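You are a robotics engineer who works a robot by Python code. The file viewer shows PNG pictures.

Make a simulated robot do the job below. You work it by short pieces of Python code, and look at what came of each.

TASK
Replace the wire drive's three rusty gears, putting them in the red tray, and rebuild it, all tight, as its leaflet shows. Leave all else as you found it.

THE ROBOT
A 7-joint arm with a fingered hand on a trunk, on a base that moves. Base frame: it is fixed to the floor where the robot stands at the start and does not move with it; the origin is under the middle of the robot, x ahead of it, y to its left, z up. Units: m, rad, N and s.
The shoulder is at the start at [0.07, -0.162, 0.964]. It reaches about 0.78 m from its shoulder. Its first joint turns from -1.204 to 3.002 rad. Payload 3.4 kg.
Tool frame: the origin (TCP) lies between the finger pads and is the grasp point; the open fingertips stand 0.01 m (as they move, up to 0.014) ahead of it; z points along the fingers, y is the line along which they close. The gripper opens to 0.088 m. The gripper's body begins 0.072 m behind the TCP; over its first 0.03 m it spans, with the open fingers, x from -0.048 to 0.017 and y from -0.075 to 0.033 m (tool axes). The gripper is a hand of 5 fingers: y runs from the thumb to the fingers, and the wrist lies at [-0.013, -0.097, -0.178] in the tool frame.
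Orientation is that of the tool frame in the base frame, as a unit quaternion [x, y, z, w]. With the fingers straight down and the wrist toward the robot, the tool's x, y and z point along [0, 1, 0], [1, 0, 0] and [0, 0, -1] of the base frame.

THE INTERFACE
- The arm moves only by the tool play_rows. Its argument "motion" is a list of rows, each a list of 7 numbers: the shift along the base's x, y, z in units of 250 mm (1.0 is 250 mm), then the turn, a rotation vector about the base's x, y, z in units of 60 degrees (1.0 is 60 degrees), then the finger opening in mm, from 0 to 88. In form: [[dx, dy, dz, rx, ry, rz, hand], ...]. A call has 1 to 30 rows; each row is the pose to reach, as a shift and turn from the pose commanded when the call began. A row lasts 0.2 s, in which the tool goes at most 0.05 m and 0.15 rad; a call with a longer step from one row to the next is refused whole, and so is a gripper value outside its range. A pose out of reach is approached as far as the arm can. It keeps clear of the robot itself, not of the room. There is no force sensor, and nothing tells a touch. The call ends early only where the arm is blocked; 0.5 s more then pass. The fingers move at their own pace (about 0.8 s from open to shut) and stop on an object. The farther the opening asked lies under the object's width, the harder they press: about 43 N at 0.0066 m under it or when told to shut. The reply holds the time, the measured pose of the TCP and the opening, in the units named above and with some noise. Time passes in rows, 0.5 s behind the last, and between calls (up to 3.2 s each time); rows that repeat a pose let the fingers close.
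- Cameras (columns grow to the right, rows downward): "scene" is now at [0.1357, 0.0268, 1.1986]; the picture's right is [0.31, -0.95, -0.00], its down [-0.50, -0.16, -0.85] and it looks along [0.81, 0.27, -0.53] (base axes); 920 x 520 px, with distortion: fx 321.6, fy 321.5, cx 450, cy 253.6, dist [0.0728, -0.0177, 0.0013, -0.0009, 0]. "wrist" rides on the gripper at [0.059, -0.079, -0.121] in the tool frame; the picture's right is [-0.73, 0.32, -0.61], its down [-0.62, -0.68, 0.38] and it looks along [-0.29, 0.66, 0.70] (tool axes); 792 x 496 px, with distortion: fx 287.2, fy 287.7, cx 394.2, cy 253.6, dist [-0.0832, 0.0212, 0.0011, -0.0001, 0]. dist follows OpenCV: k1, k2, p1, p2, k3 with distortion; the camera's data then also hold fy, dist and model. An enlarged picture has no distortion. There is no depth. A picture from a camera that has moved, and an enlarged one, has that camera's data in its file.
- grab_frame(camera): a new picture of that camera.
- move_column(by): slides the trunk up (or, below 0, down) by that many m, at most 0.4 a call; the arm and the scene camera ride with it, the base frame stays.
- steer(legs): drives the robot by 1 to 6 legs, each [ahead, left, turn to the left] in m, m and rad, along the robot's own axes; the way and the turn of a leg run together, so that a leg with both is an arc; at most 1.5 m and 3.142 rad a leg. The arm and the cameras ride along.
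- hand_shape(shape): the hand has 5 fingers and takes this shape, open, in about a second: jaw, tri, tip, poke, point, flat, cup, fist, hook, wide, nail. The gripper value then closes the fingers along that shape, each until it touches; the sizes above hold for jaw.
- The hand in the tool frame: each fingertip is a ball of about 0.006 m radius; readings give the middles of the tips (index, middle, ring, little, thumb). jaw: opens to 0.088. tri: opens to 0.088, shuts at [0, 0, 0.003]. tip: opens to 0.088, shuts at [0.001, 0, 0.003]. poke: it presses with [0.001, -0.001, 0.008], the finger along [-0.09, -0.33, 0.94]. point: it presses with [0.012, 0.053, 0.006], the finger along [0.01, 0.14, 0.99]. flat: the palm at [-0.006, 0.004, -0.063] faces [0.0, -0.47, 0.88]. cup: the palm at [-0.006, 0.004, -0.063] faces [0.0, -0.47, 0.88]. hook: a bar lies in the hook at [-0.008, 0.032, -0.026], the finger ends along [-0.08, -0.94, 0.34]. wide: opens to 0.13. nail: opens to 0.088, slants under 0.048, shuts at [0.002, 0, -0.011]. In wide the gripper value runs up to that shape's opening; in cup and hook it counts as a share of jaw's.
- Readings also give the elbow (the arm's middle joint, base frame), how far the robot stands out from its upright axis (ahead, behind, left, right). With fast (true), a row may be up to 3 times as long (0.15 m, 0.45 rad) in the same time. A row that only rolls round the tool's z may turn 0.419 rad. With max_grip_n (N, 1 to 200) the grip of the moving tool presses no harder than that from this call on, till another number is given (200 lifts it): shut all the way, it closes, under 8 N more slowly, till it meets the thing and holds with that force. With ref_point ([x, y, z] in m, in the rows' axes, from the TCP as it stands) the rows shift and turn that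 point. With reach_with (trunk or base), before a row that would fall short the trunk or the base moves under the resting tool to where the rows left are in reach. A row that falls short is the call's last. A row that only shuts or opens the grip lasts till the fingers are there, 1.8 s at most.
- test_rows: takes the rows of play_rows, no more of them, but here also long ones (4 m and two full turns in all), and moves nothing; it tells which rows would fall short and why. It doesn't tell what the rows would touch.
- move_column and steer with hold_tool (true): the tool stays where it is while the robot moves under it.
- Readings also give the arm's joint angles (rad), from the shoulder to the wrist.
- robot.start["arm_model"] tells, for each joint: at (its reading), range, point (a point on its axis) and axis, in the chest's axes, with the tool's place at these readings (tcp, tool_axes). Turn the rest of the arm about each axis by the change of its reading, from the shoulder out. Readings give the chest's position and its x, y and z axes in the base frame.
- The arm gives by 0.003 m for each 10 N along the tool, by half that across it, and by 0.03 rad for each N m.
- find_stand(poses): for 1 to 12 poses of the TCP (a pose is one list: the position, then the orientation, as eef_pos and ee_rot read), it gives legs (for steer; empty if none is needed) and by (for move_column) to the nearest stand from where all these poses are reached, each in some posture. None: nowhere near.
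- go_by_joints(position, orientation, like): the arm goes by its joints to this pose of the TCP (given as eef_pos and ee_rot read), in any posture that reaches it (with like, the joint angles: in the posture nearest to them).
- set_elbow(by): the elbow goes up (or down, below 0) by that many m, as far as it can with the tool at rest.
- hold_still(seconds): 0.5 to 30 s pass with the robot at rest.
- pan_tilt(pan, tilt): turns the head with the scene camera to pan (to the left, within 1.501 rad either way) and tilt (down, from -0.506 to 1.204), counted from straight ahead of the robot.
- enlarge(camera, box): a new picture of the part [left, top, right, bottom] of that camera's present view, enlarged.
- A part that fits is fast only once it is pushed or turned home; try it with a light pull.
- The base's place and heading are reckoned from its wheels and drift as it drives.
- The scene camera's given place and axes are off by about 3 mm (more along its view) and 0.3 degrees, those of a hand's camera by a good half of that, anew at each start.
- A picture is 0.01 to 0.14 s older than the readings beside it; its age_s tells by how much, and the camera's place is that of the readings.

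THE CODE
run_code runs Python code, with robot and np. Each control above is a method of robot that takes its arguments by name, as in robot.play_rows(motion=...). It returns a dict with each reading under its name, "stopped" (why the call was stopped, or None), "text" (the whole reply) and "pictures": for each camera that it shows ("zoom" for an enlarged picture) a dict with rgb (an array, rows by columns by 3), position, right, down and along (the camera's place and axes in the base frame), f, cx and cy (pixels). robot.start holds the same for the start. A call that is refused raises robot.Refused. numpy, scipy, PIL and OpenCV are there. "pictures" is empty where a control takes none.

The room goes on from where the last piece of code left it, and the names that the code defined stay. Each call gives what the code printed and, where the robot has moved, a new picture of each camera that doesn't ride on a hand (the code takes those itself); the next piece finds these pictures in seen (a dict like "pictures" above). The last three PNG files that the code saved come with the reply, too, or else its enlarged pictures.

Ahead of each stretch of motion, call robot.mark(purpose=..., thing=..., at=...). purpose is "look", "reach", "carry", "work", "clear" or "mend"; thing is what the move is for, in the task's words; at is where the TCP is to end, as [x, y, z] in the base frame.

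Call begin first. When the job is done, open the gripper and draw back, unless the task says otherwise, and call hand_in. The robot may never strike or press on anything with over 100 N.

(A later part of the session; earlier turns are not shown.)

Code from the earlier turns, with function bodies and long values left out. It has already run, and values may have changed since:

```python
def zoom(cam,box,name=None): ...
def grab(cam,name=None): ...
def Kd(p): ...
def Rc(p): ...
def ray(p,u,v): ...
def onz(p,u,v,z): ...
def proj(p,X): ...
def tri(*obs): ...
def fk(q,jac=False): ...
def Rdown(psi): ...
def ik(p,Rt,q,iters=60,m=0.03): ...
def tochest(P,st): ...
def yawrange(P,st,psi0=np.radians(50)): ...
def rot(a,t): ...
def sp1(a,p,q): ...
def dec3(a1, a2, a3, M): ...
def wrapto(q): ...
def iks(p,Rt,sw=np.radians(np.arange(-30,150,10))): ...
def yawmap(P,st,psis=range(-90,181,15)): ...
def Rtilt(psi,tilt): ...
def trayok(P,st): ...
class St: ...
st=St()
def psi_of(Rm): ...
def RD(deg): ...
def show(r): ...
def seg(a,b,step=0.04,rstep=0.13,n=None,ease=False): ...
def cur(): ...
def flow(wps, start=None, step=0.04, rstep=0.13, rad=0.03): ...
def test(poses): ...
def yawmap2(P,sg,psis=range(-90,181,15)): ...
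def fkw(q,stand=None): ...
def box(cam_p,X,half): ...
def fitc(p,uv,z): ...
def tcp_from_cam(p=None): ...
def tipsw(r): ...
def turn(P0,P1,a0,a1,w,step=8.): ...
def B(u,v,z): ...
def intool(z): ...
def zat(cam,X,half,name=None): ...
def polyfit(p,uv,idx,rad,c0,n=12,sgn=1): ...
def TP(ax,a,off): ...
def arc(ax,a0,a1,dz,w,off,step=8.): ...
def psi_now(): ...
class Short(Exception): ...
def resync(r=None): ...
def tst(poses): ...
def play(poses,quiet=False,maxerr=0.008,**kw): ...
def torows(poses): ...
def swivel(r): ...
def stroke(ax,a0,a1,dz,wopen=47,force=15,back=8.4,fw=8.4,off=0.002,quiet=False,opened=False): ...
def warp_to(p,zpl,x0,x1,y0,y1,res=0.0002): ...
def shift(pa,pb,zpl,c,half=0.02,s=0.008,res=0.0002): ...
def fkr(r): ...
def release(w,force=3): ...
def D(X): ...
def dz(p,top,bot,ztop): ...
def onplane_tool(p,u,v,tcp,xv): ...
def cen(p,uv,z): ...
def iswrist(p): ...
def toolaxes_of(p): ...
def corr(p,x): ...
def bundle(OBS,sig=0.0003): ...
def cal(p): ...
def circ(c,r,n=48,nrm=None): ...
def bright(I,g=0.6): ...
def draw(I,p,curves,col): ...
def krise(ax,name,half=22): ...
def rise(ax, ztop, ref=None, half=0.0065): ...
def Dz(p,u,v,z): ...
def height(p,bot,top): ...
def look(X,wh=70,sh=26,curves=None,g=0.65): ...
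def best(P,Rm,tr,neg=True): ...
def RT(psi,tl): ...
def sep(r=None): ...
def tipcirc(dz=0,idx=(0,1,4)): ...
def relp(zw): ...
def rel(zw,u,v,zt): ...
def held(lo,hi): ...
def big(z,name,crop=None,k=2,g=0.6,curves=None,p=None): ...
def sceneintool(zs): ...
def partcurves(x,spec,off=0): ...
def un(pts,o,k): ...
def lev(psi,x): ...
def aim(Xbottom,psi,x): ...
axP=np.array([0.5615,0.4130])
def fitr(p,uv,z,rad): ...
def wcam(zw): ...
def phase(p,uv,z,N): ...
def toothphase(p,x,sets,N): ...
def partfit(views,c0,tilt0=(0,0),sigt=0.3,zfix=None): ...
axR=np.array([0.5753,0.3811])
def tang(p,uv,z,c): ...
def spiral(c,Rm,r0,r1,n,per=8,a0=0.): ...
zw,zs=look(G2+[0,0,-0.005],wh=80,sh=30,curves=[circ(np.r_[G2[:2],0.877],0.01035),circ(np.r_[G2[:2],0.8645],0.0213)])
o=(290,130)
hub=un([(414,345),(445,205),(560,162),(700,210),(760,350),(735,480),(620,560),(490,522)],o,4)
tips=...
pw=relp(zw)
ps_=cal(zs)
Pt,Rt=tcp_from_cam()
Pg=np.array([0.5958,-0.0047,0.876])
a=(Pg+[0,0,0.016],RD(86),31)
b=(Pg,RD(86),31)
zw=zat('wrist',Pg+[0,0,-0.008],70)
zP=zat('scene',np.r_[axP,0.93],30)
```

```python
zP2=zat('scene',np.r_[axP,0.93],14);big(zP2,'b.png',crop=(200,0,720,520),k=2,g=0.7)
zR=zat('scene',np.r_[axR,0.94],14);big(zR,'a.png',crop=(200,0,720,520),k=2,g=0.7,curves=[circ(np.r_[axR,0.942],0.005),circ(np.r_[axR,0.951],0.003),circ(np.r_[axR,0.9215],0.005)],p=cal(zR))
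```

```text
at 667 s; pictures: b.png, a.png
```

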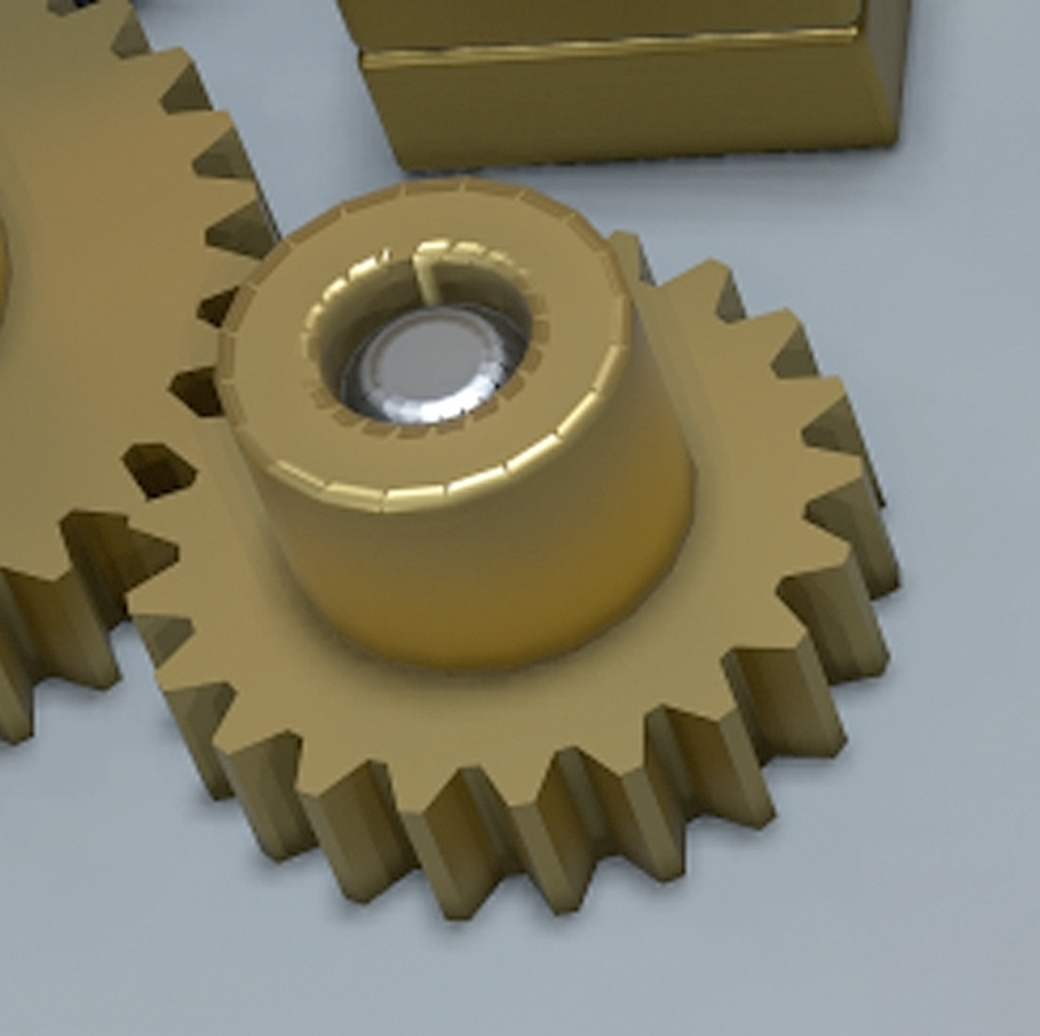

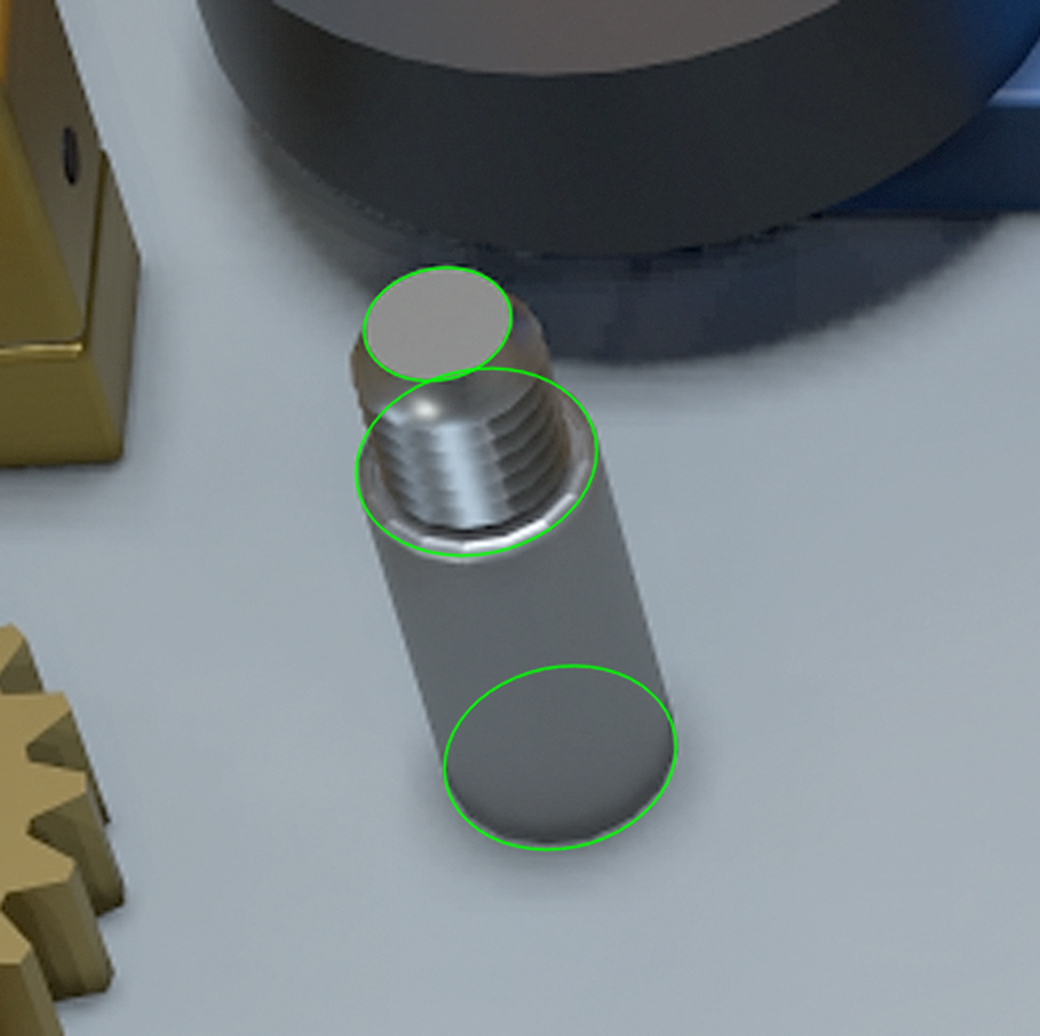

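```python
uv=un([(622,233),(717,261),(793,312),(842,382),(860,464),(847,553),(800,640),(726,716),(632,771),(523,804),(412,811),(311,793),(222,746),(160,680),(128,604)],(200,0),2)
c,phP,m=phase(cal(zP2),uv,0.9295,21);print(c,phP,m)
axP2=c[:2]
dirPR=np.degrees(np.arctan2(*(np.array(axR)-axP2)[::-1]));print('dir',dirPR,'dist',np.linalg.norm(np.array(axR)-axP2))
# pinion tooth offset from the line of centres, in pitches
fP=((phP-dirPR)/(360/21)+0.5)%1-0.5;print('pinion tooth offset (pitches)',fP)
# big gear wants a gap there: tooth at dirPR+180 - (fP+0.5)*pitch
want=(dirPR+180-(fP+0.5)*360/31)%(360/31);print('want tooth at base angle',want)
robot.mark(purpose='carry',thing='second new big gear to the right shaft',at=[axR[0],axR[1],0.9427])
Pab=np.r_[axR,0.984]+[-0.001,-0.002,0]
wps=[(Pg+[0,0,0.012],RD(86),0)]
ps=seg(cur(),wps[0],n=2)
ps+=flow([(Pg+[0,0.01,0.07],RD(87),0),(np.array([0.580,0.27,1.005]),RD(98),0),(Pab+[0,0,0.012],RD(102),0),(Pab,RD(102),0)],start=wps[0],step=0.035,rad=0.04)
print(len(ps));r=play(ps);held(20,30)
zw=zat('wrist',np.r_[axR,0.962],70);big(zw,'a.png',k=1.6,g=0.7)
zs=zat('scene',np.r_[axR,0.962],24);big(zs,'b.png',k=1.4,g=0.7)
print(tcp_from_cam()[0],st.P)
```

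```text
[0.5608 0.4124 0.0154] 13.300570738608345 0.9832298593174252
dir -65.13068426271867 dist 0.034513929429228485
pinion tooth offset (pitches) -0.42484345825592396
want tooth at base angle 9.480401058963022
15
t 671.1 pos [0.5764 0.3791 0.985 ] err mm [2.1 0.  1. ] rot err deg [ 0.    0.   -0.18] psi 101.8 w 0.01 stopped None
   q [1.649, 0.712, -1.351, 2.073, 1.749, -1.133, 0.009] chest [0.2064, 0.2242, 1.0783]
span 23.8
[0.5749 0.3784 0.9837] [0.5743 0.3791 0.984 ]
at 671 s; pictures: scene, a.png, b.png
```

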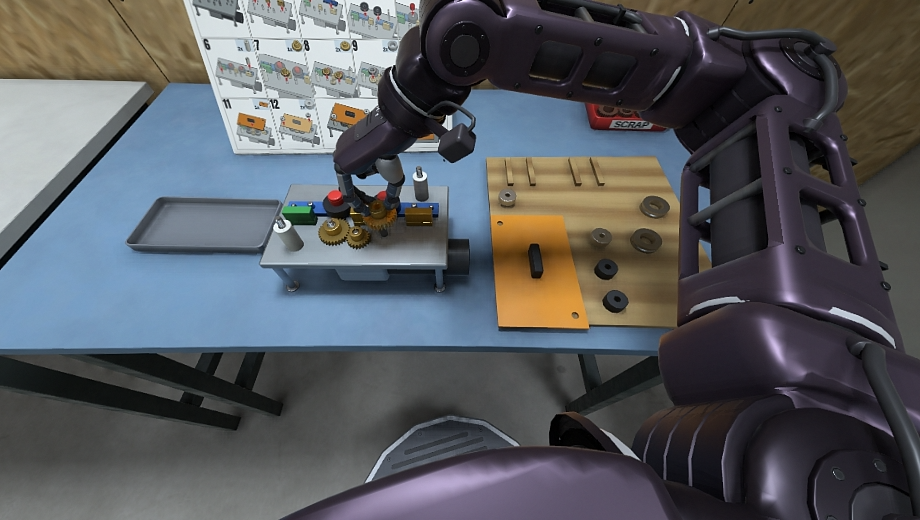

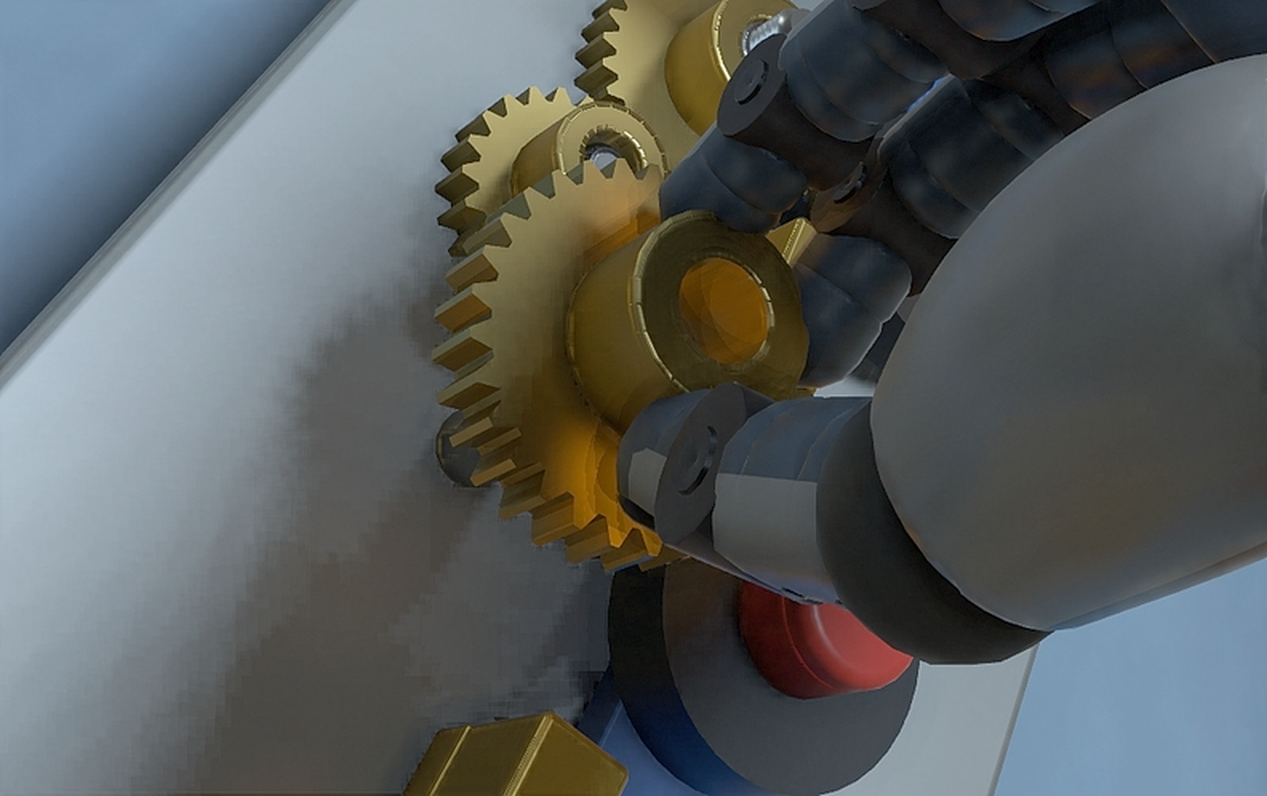

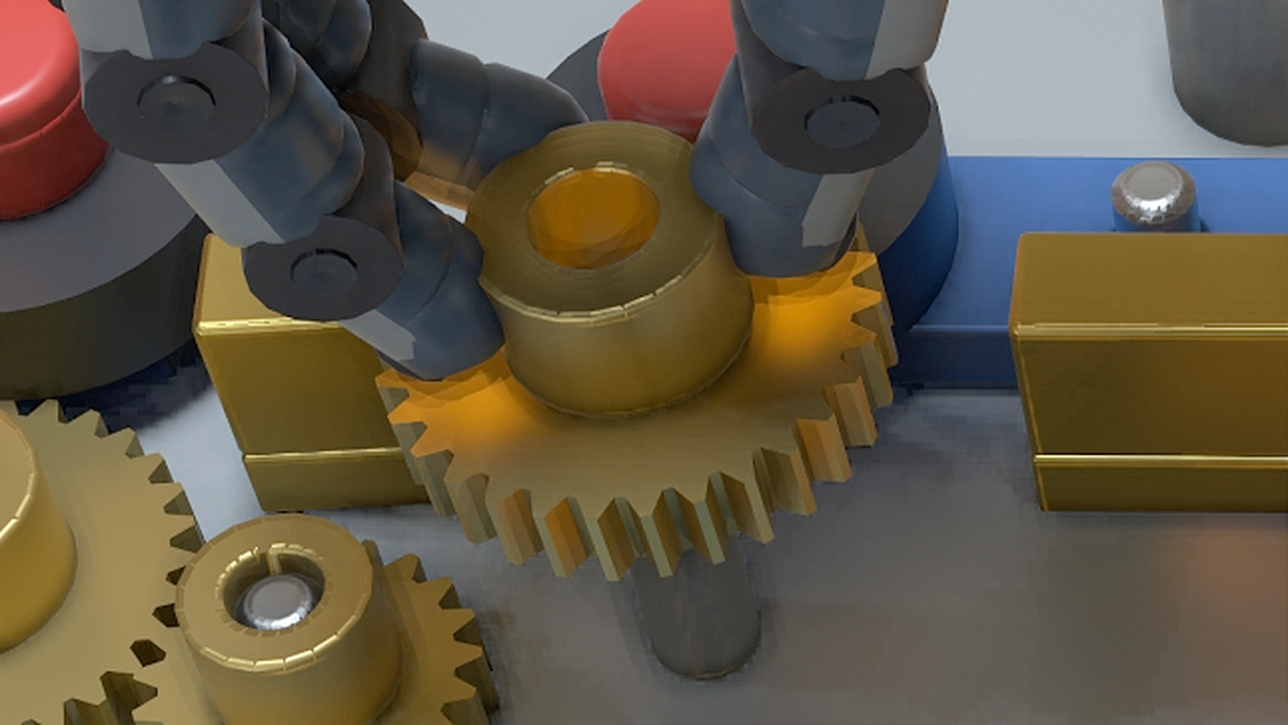

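```python
big(zw,'a.png',crop=(255,85,525,370),k=4,g=0.6)
big(zs,'b.png',crop=(255,70,660,430),k=3,g=0.6)
```

```text
at 671 s; pictures: a.png, b.png
```

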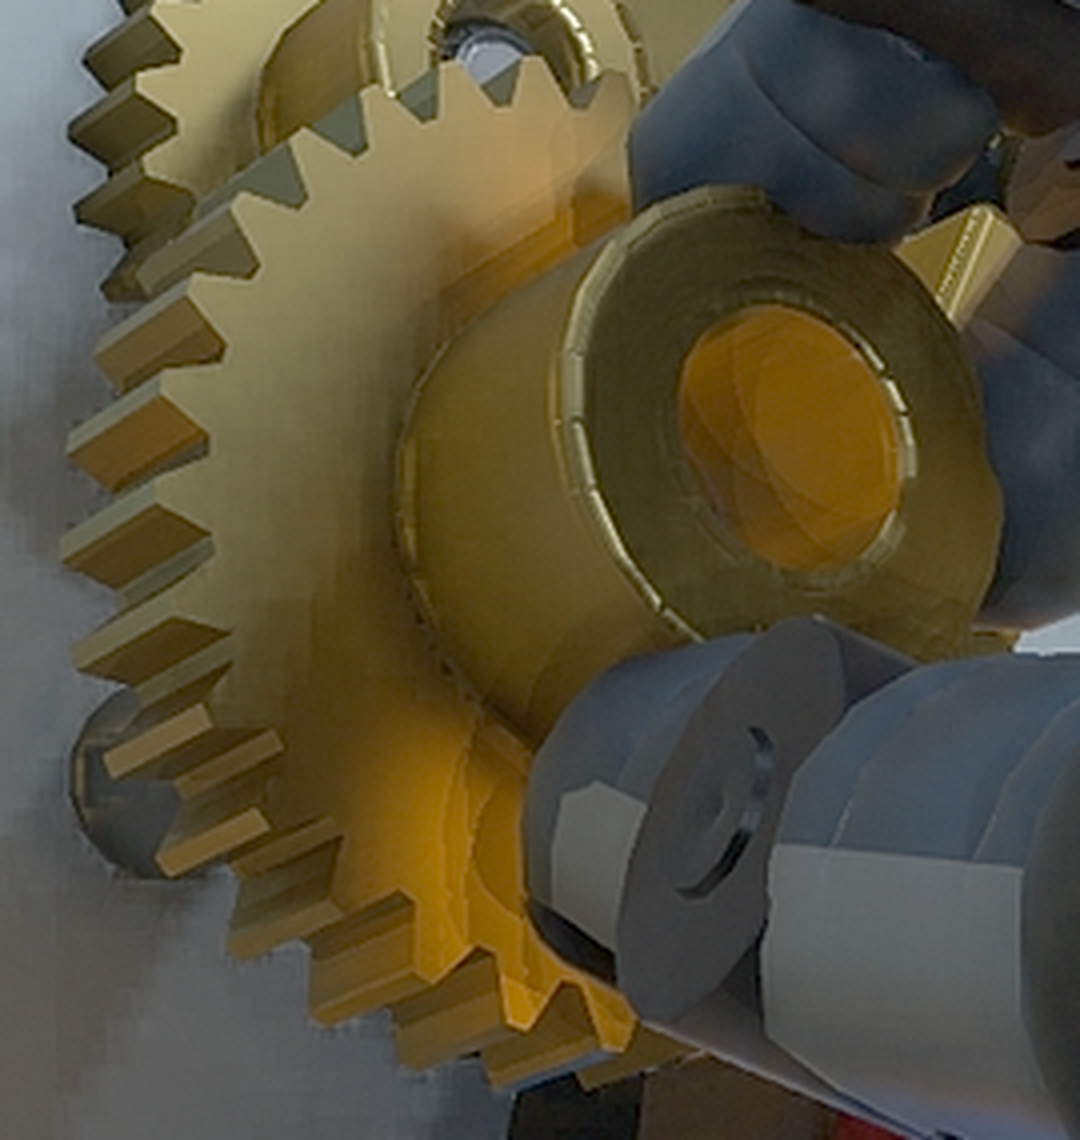

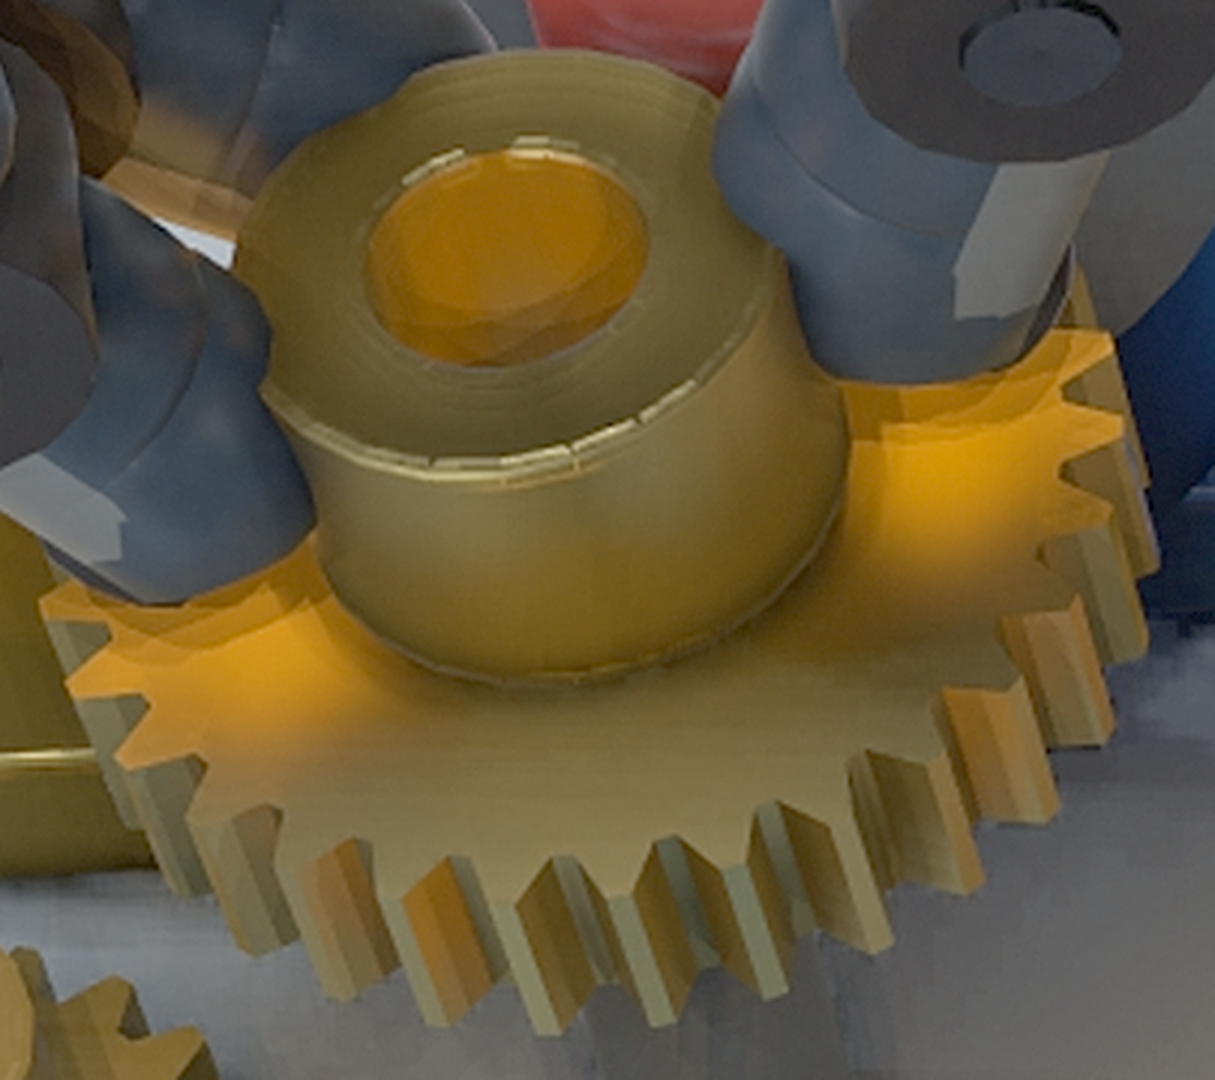

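```python
ow=(255,85);os_=(255,70)
wt=un([(614,72),(533,58),(452,62),(372,88),(298,132),(238,200),(190,284),(162,384),(158,492),(172,606),(208,716),(264,820),(338,908),(424,982),(518,1028),(618,1050)],ow,4)
wb=un([(136,276),(96,350),(69,445),(61,549),(75,660),(109,765),(162,865),(233,950),(322,1020),(500,1088)],ow,4)
wbo=un([(678,400),(700,340),(770,304),(850,340),(898,440),(880,535),(810,572),(730,525),(690,460)],ow,4)
wh=un([(562,400),(575,300),(612,240),(700,188),(960,340),(1000,520),(580,510),(650,610)],ow,4)
s_t=un([(42,604),(68,686),(120,760),(194,826),(284,874),(390,902),(505,905),(622,896),(736,868),(842,822),(939,760),(1020,684),(1078,603),(1111,516),(1122,426),(1108,338)],os_,3)
s_b=un([(186,892),(255,952),(342,998),(440,1024),(549,1034),(662,1024),(775,996),(879,950),(972,889),(1050,816),(1108,738),(1146,652),(1158,566)],os_,3)
sbo=un([(368,270),(400,195),(470,155),(560,148),(635,195),(648,250),(600,325),(500,366),(410,345)],os_,3)
sh=un([(236,250),(420,70),(520,48),(640,62),(715,100),(700,395),(580,462),(440,478),(300,435)],os_,3)
pw=relp(zw);psn=sceneintool(zs)
FW=[(0.0213,0.008,wt),(0.0213,0,wb),(0.0053,0.0203,wbo),(0.01035,0.0203,wh)]
FS=[(0.0213,0.008,s_t),(0.0213,0,s_b),(0.0053,0.0203,sbo),(0.01035,0.0203,sh)]
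x1=partfit([(pw,FW)],[0,0.002,0.021])
x2=partfit([(psn,FS)],[0,0.002,0.021])
x3=partfit([(pw,FW),(psn,FS)],[0,0.002,0.021])
x4=partfit([(pw,FW),(psn,FS)],[0,0.002,0.021],zfix=0.0212)
for x in (x1,x3,x4): print(toothphase(pw,x,[(0.008,wt),(0,wb)],31))
x3s=x3.copy();x3s[:3]+=x3[5:8];print(toothphase(psn,x3s,[(0.008,s_t),(0,s_b)],31))
print(st.last['fingertips'])
```

```text
bottom mm [ 3.   1.  21.1] tilt deg [ 2.2 -2.2] offs [] scale 1.0 rms 0.78
bottom mm [ 1.8  0.5 21.7] tilt deg [ 2.2 -3. ] offs [] scale 1.0 rms 1.06
bottom mm [ 3.   0.9 20.9] tilt deg [ 2.1 -2.7] offs [-0.9 -0.5  0.6] scale 1.0 rms 0.98
bottom mm [ 2.9  1.1 21.2] tilt deg [ 2.1 -2.6] offs [-1.  -0.6  0.6] scale 1.001 rms 0.98
(np.float64(4.79554001611457), np.float64(0.8012245496465158))
(np.float64(4.583957184718014), np.float64(0.8149776621604117))
(np.float64(4.611063154000423), np.float64(0.8039231498712572))
(np.float64(4.208175379523975), np.float64(0.8920859016297759))
[[0.008, 0.0135, 0.0045], [-0.0073, 0.0097, 0.0022], [-0.0212, -0.0041, -0.0547], [-0.0309, -0.0049, -0.0595], [-0.0003, -0.0122, 0.0016]]
at 671 s; pictures: none, as the robot has not moved
```

```python
xG=x4.copy();xG[0]=0.0027;xG[1]=0.0009
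psiG=97.9
Pa,Rm=aim(np.r_[axR,0.9545],psiG,xG);Pb,_=aim(np.r_[axR,0.9455],psiG,xG)
print(Pa,Pb)
r=play(seg(cur(),(Pa,Rm,0),n=2)+seg((Pa,Rm,0),(Pb,Rm,0),n=3));held(20,30)
spec=[(0.0213,0.008),(0.0213,0),(0.0053,0.0203),(0.01035,0.0203)]
def gearcurves(ax,zb): return [circ(np.r_[ax,zb+h],r_,72) for r_,h in spec]
zs=zat('scene',np.r_[axR,0.952],22);big(zs,'b.png',crop=(200,0,720,520),k=2.2,g=0.6,curves=gearcurves(axR,0.9455),p=cal(zs))
zw=zat('wrist',np.r_[axR,0.945],80);big(zw,'a.png',k=1.6,g=0.7,curves=partcurves(xG,spec),p=relp(zw))
print(tcp_from_cam()[0],st.P)
```

```text
[0.5779 0.3794 0.9745] [0.5779 0.3794 0.9655]
t 672.6 pos [0.5798 0.3812 0.9655] err mm [ 1.9  1.8 -0. ] rot err deg [-0.23 -0.14 -0.21] psi 97.6 w 0.0101 stopped None
   q [1.595, 0.738, -1.367, 2.086, 1.698, -1.073, 0.066] chest [0.2064, 0.2242, 1.0783]
span 23.8
[0.579  0.3816 0.965 ] [0.5779 0.3794 0.9655]
at 673 s; pictures: scene, b.png, a.png
```

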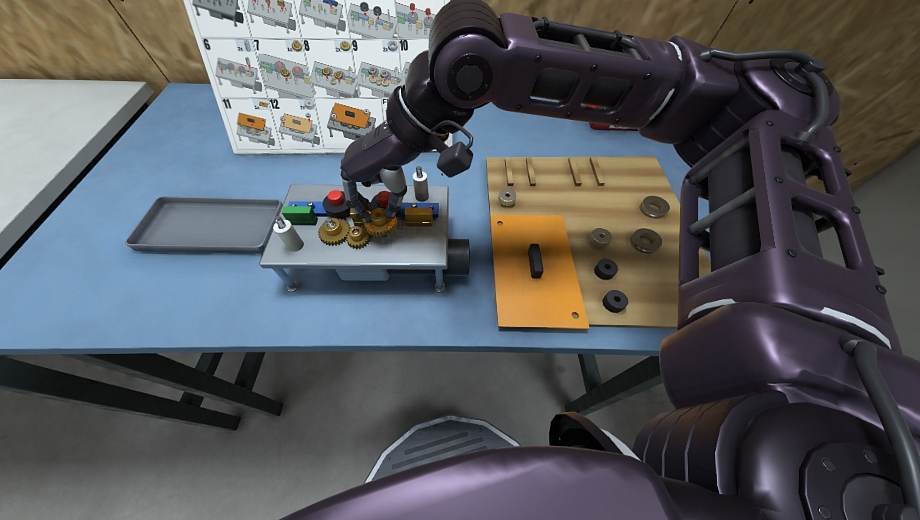

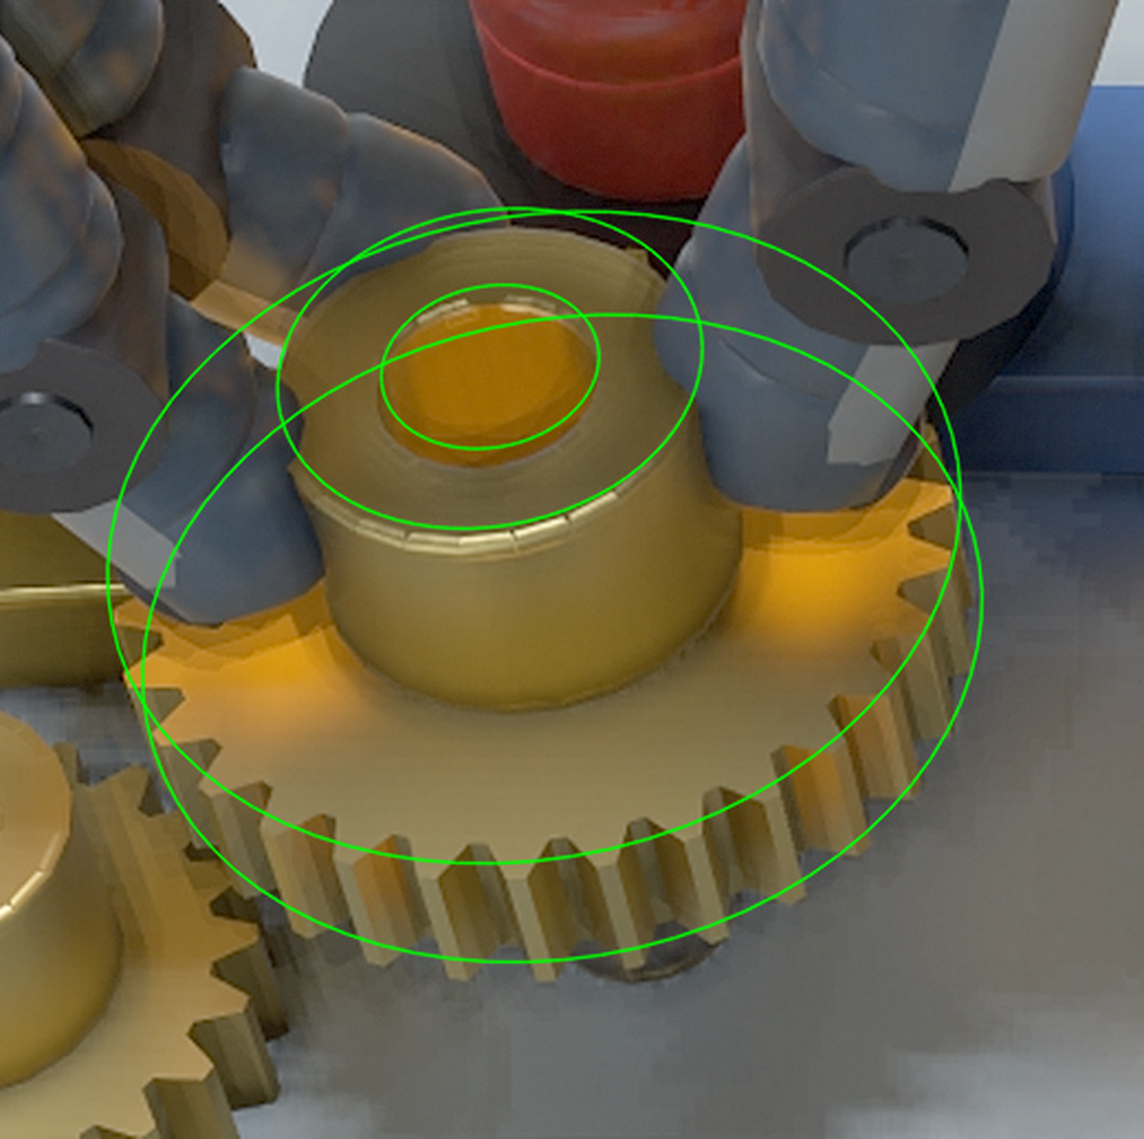

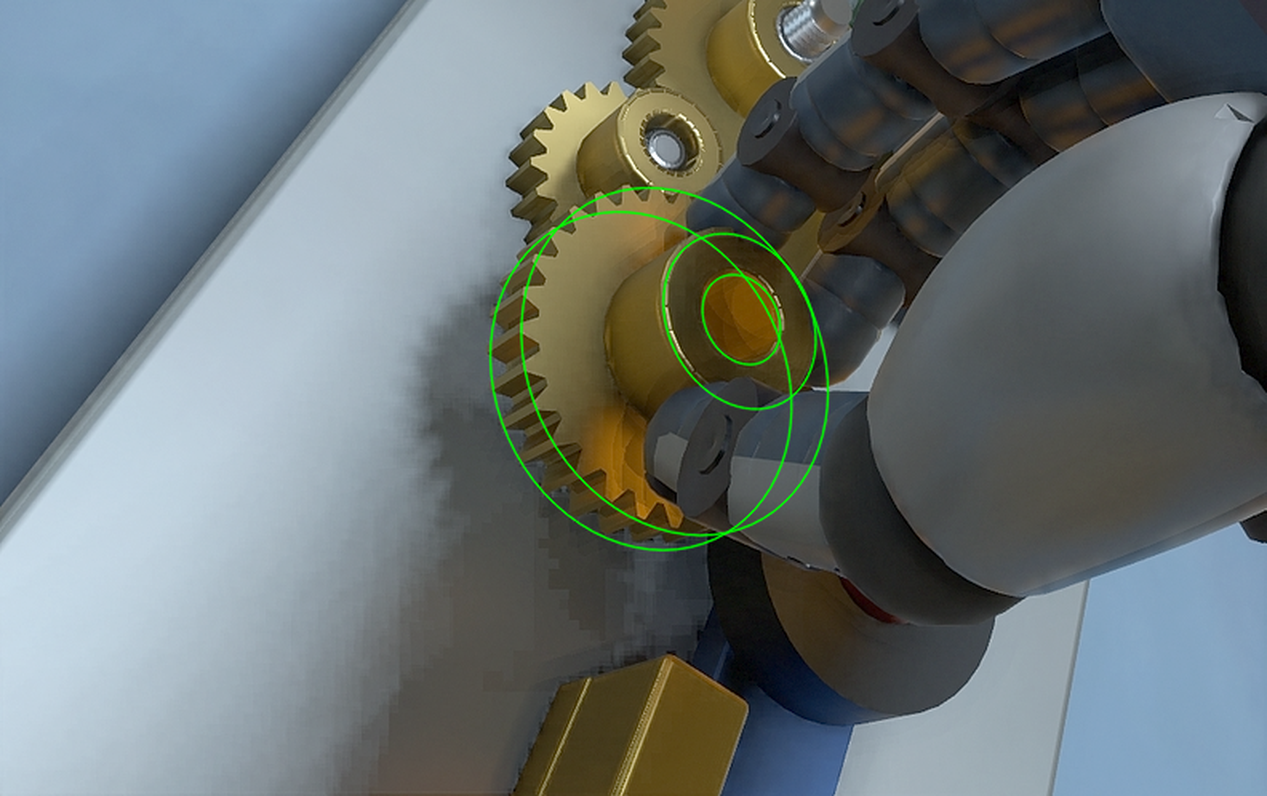

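```python
Pc=Pb.copy();Pc[2]=0.9585
r=play(seg(cur(),(Pc,Rm,0),n=4));held(20,30)
zs=zat('scene',np.r_[axR,0.948],22);big(zs,'b.png',crop=(200,0,720,520),k=2.2,g=0.6,curves=gearcurves(axR,0.9375),p=cal(zs))
print(tcp_from_cam()[0],st.P)
```

```text
t 673.7 pos [0.5784 0.381  0.9635] err mm [0.5 1.6 5. ] rot err deg [ 0.11 -0.12 -0.22] psi 97.6 w 0.0101 stopped None
   q [1.587, 0.738, -1.368, 2.089, 1.688, -1.065, 0.068] chest [0.2052, 0.2231, 1.076]
span 23.3
[0.5782 0.3811 0.9631] [0.5779 0.3794 0.9585]
at 674 s; pictures: scene, b.png
```

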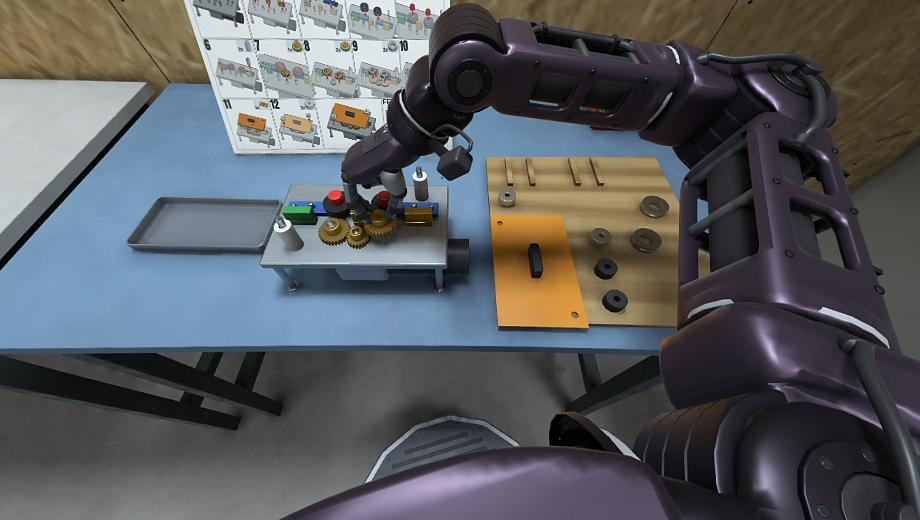

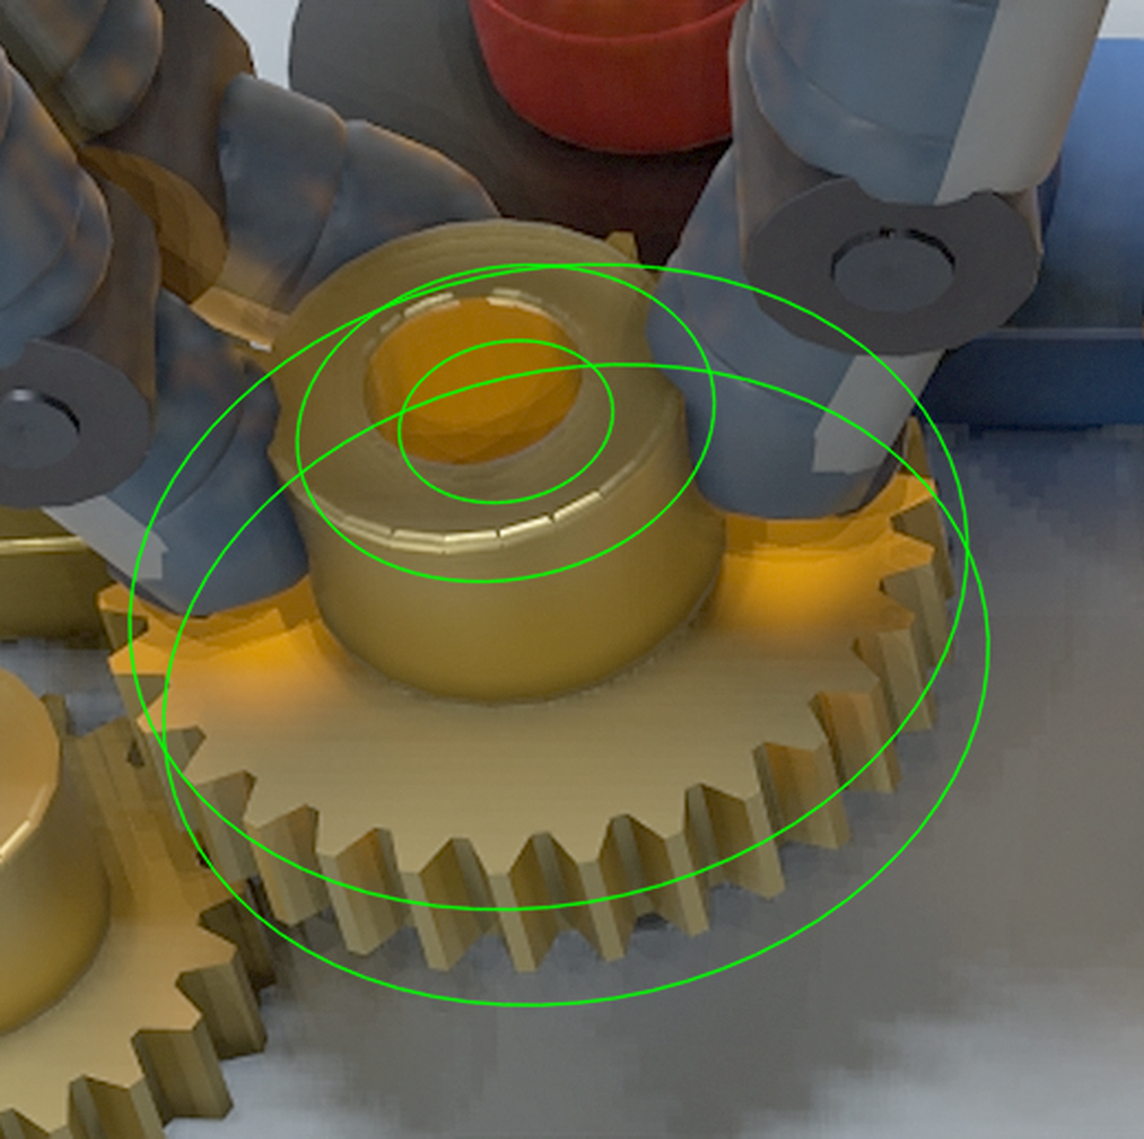

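```python
zs=zat('scene',np.r_[(np.array(axR)*0.7+0.3*axP2),0.945],27)
pc=cal(zs)
cv=gearcurves(axR,0.942)+[circ(np.r_[axP2,0.9295],0.0154),circ(np.r_[axP2,0.9415],0.0083),circ(np.r_[axR,0.9215],0.005)]
big(zs,'b.png',crop=(170,20,720,500),k=2.4,g=0.6,curves=cv,p=pc)
big(zP2,'a.png',crop=(200,0,720,520),k=1.5,g=0.6,curves=cv[4:],p=cal(zP2))
print(zs['position'],zP2['position'],zR['position'])
```

```text
[0.3213 0.2525 1.2776] [0.3215 0.2512 1.283 ] [0.3215 0.2512 1.283 ]
at 674 s; pictures: b.png, a.png
```

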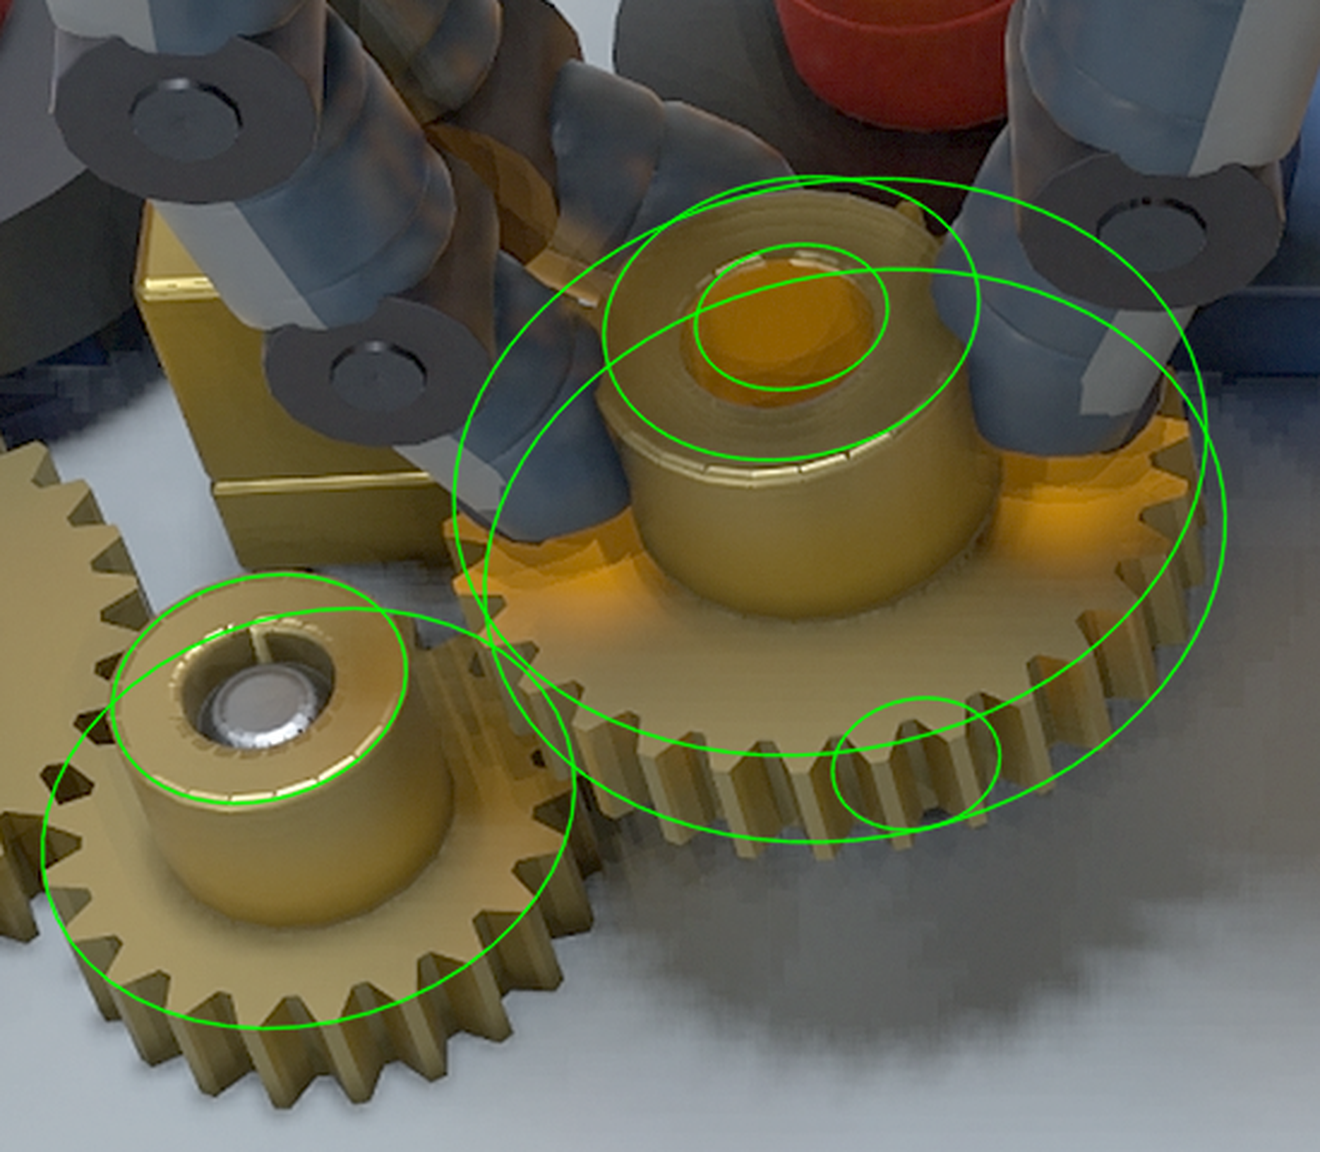

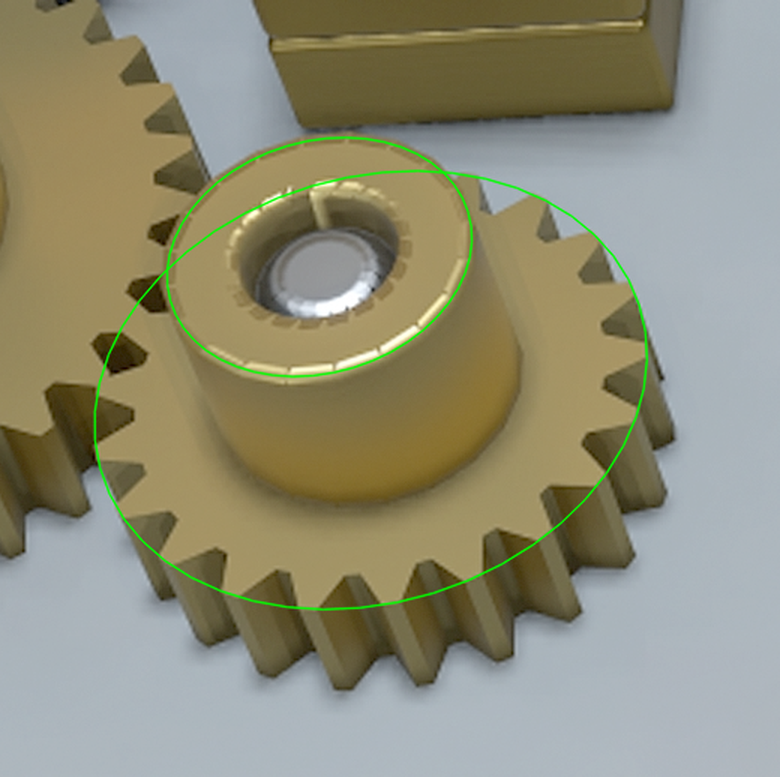

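```python
robot.mark(purpose='work',thing='seat the new right gear on its shaft',at=[0.5787,0.380,0.9427])
c0=Pc.copy();c0[2]=0.9612
c1=c0+[0.0005,-0.0011,-0.0002];c2=c1+[0,0,-0.0022]
r=play([(c0+[0.0001,-0.0003,0],Rm,0),(c0+[0.0003,-0.0007,0],Rm,0),(c1,Rm,0),(c1+[0,0,-0.001],Rm,0),(c2,Rm,0)]);held(20,30)
zs=zat('scene',np.r_[(np.array(axR)*0.7+0.3*axP2),0.945],27)
big(zs,'b.png',crop=(170,20,720,500),k=2.4,g=0.6,curves=cv,p=cal(zs))
print(tcp_from_cam()[0],st.P)
```

```text
t 675.0 pos [0.5798 0.3785 0.9603] err mm [1.4 0.2 1.5] rot err deg [-0.12 -0.02 -0.21] psi 97.6 w 0.0112 stopped None
   q [1.581, 0.745, -1.368, 2.091, 1.688, -1.066, 0.061] chest [0.2068, 0.2237, 1.0777]
span 22.6
[0.5806 0.3797 0.9595] [0.5784 0.3783 0.9588]
at 675 s; pictures: scene, b.png
```

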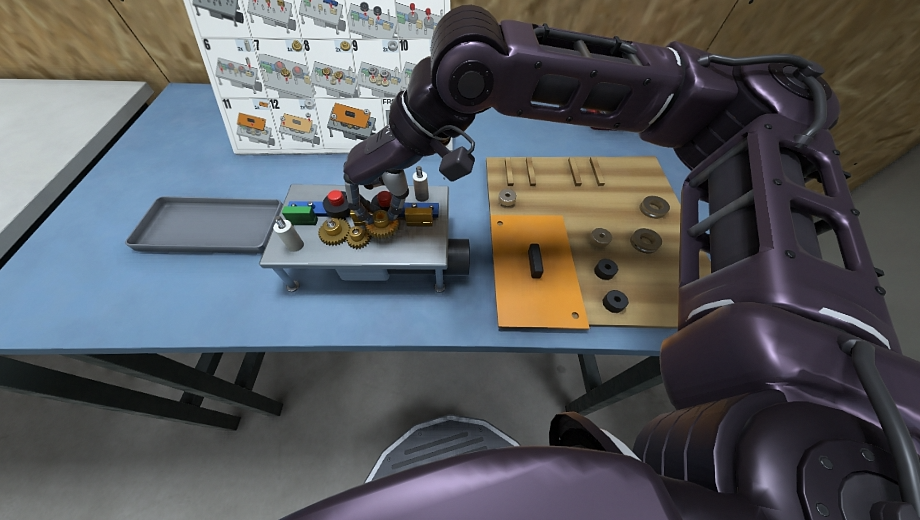

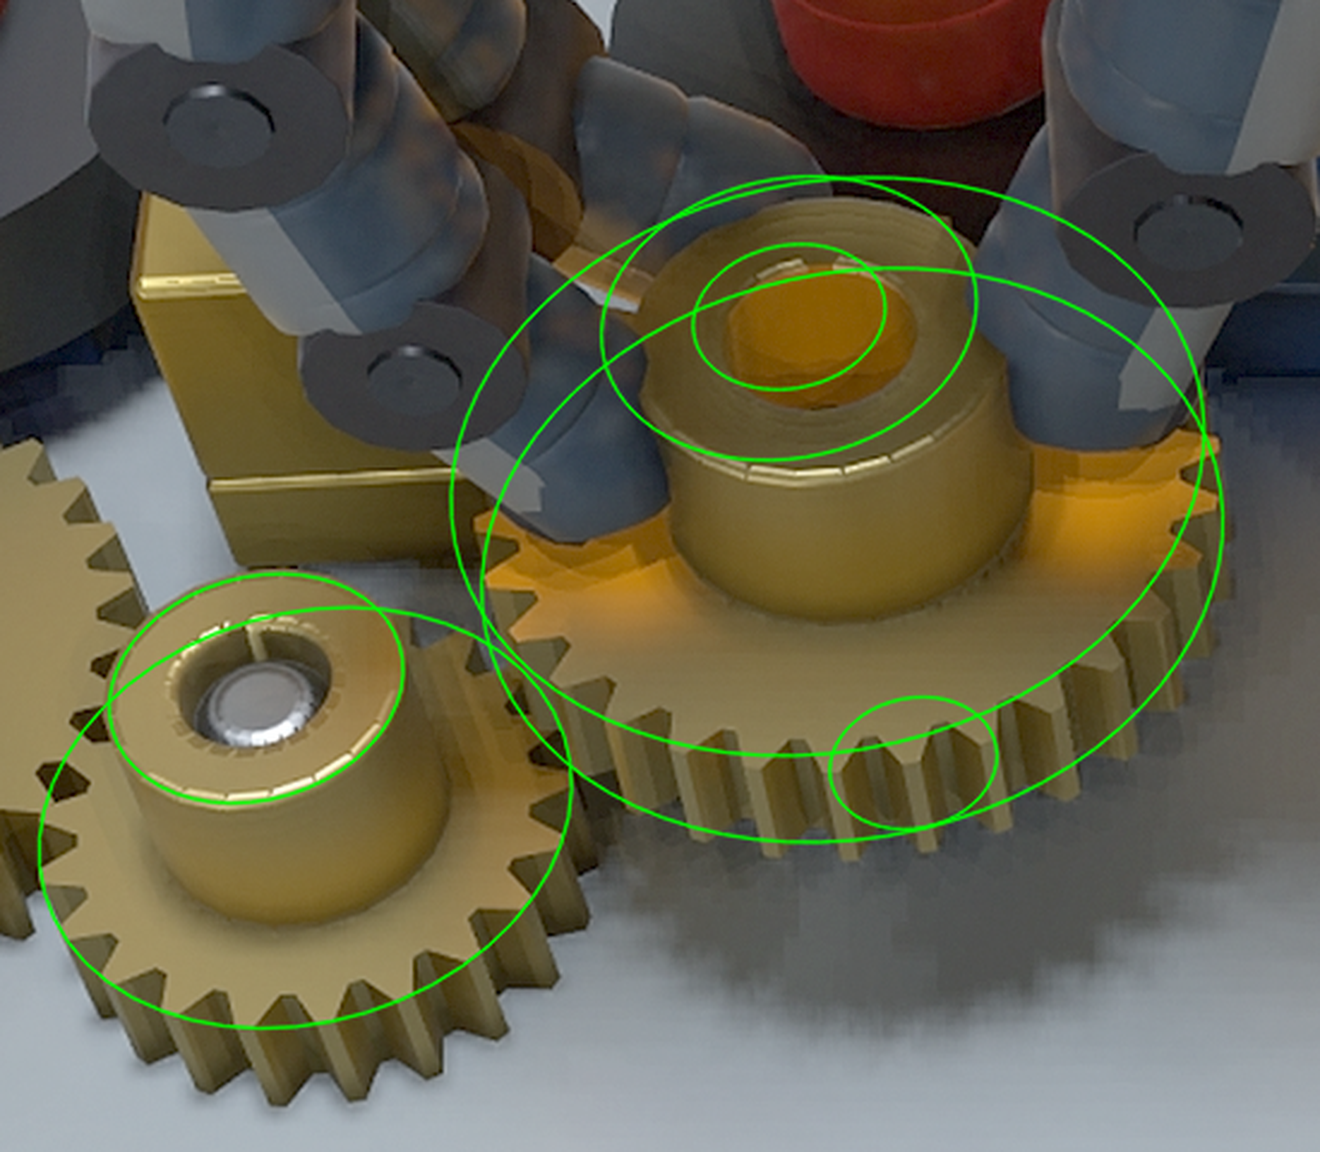

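```python
p1=(np.array([0.5779,0.3791,0.9520]),Rm,0);p2=(np.array([0.5778,0.3792,0.9445]),Rm,0)
r=play(seg(cur(),p1,n=3)+seg(p1,p2,n=4),maxerr=0.012);held(20,30)
zs=zat('scene',np.r_[(np.array(axR)*0.7+0.3*axP2),0.935],27)
cv=gearcurves(axR,0.9215)+[circ(np.r_[axP2,0.9295],0.0154)]
big(zs,'b.png',crop=(170,20,720,500),k=2.4,g=0.6,curves=cv,p=cal(zs))
print(tcp_from_cam()[0],st.P)
```

```text
t 676.5 pos [0.5786 0.3801 0.9507] err mm [0.8 0.9 6.2] rot err deg [ 0.36 -0.33 -0.11] psi 97.8 w 0.0116 stopped None
   q [1.553, 0.75, -1.379, 2.103, 1.651, -1.044, 0.063] chest [0.2048, 0.2232, 1.0771]
span 22.6
[0.5788 0.3809 0.9511] [0.5778 0.3792 0.9445]
at 677 s; pictures: scene, b.png
```

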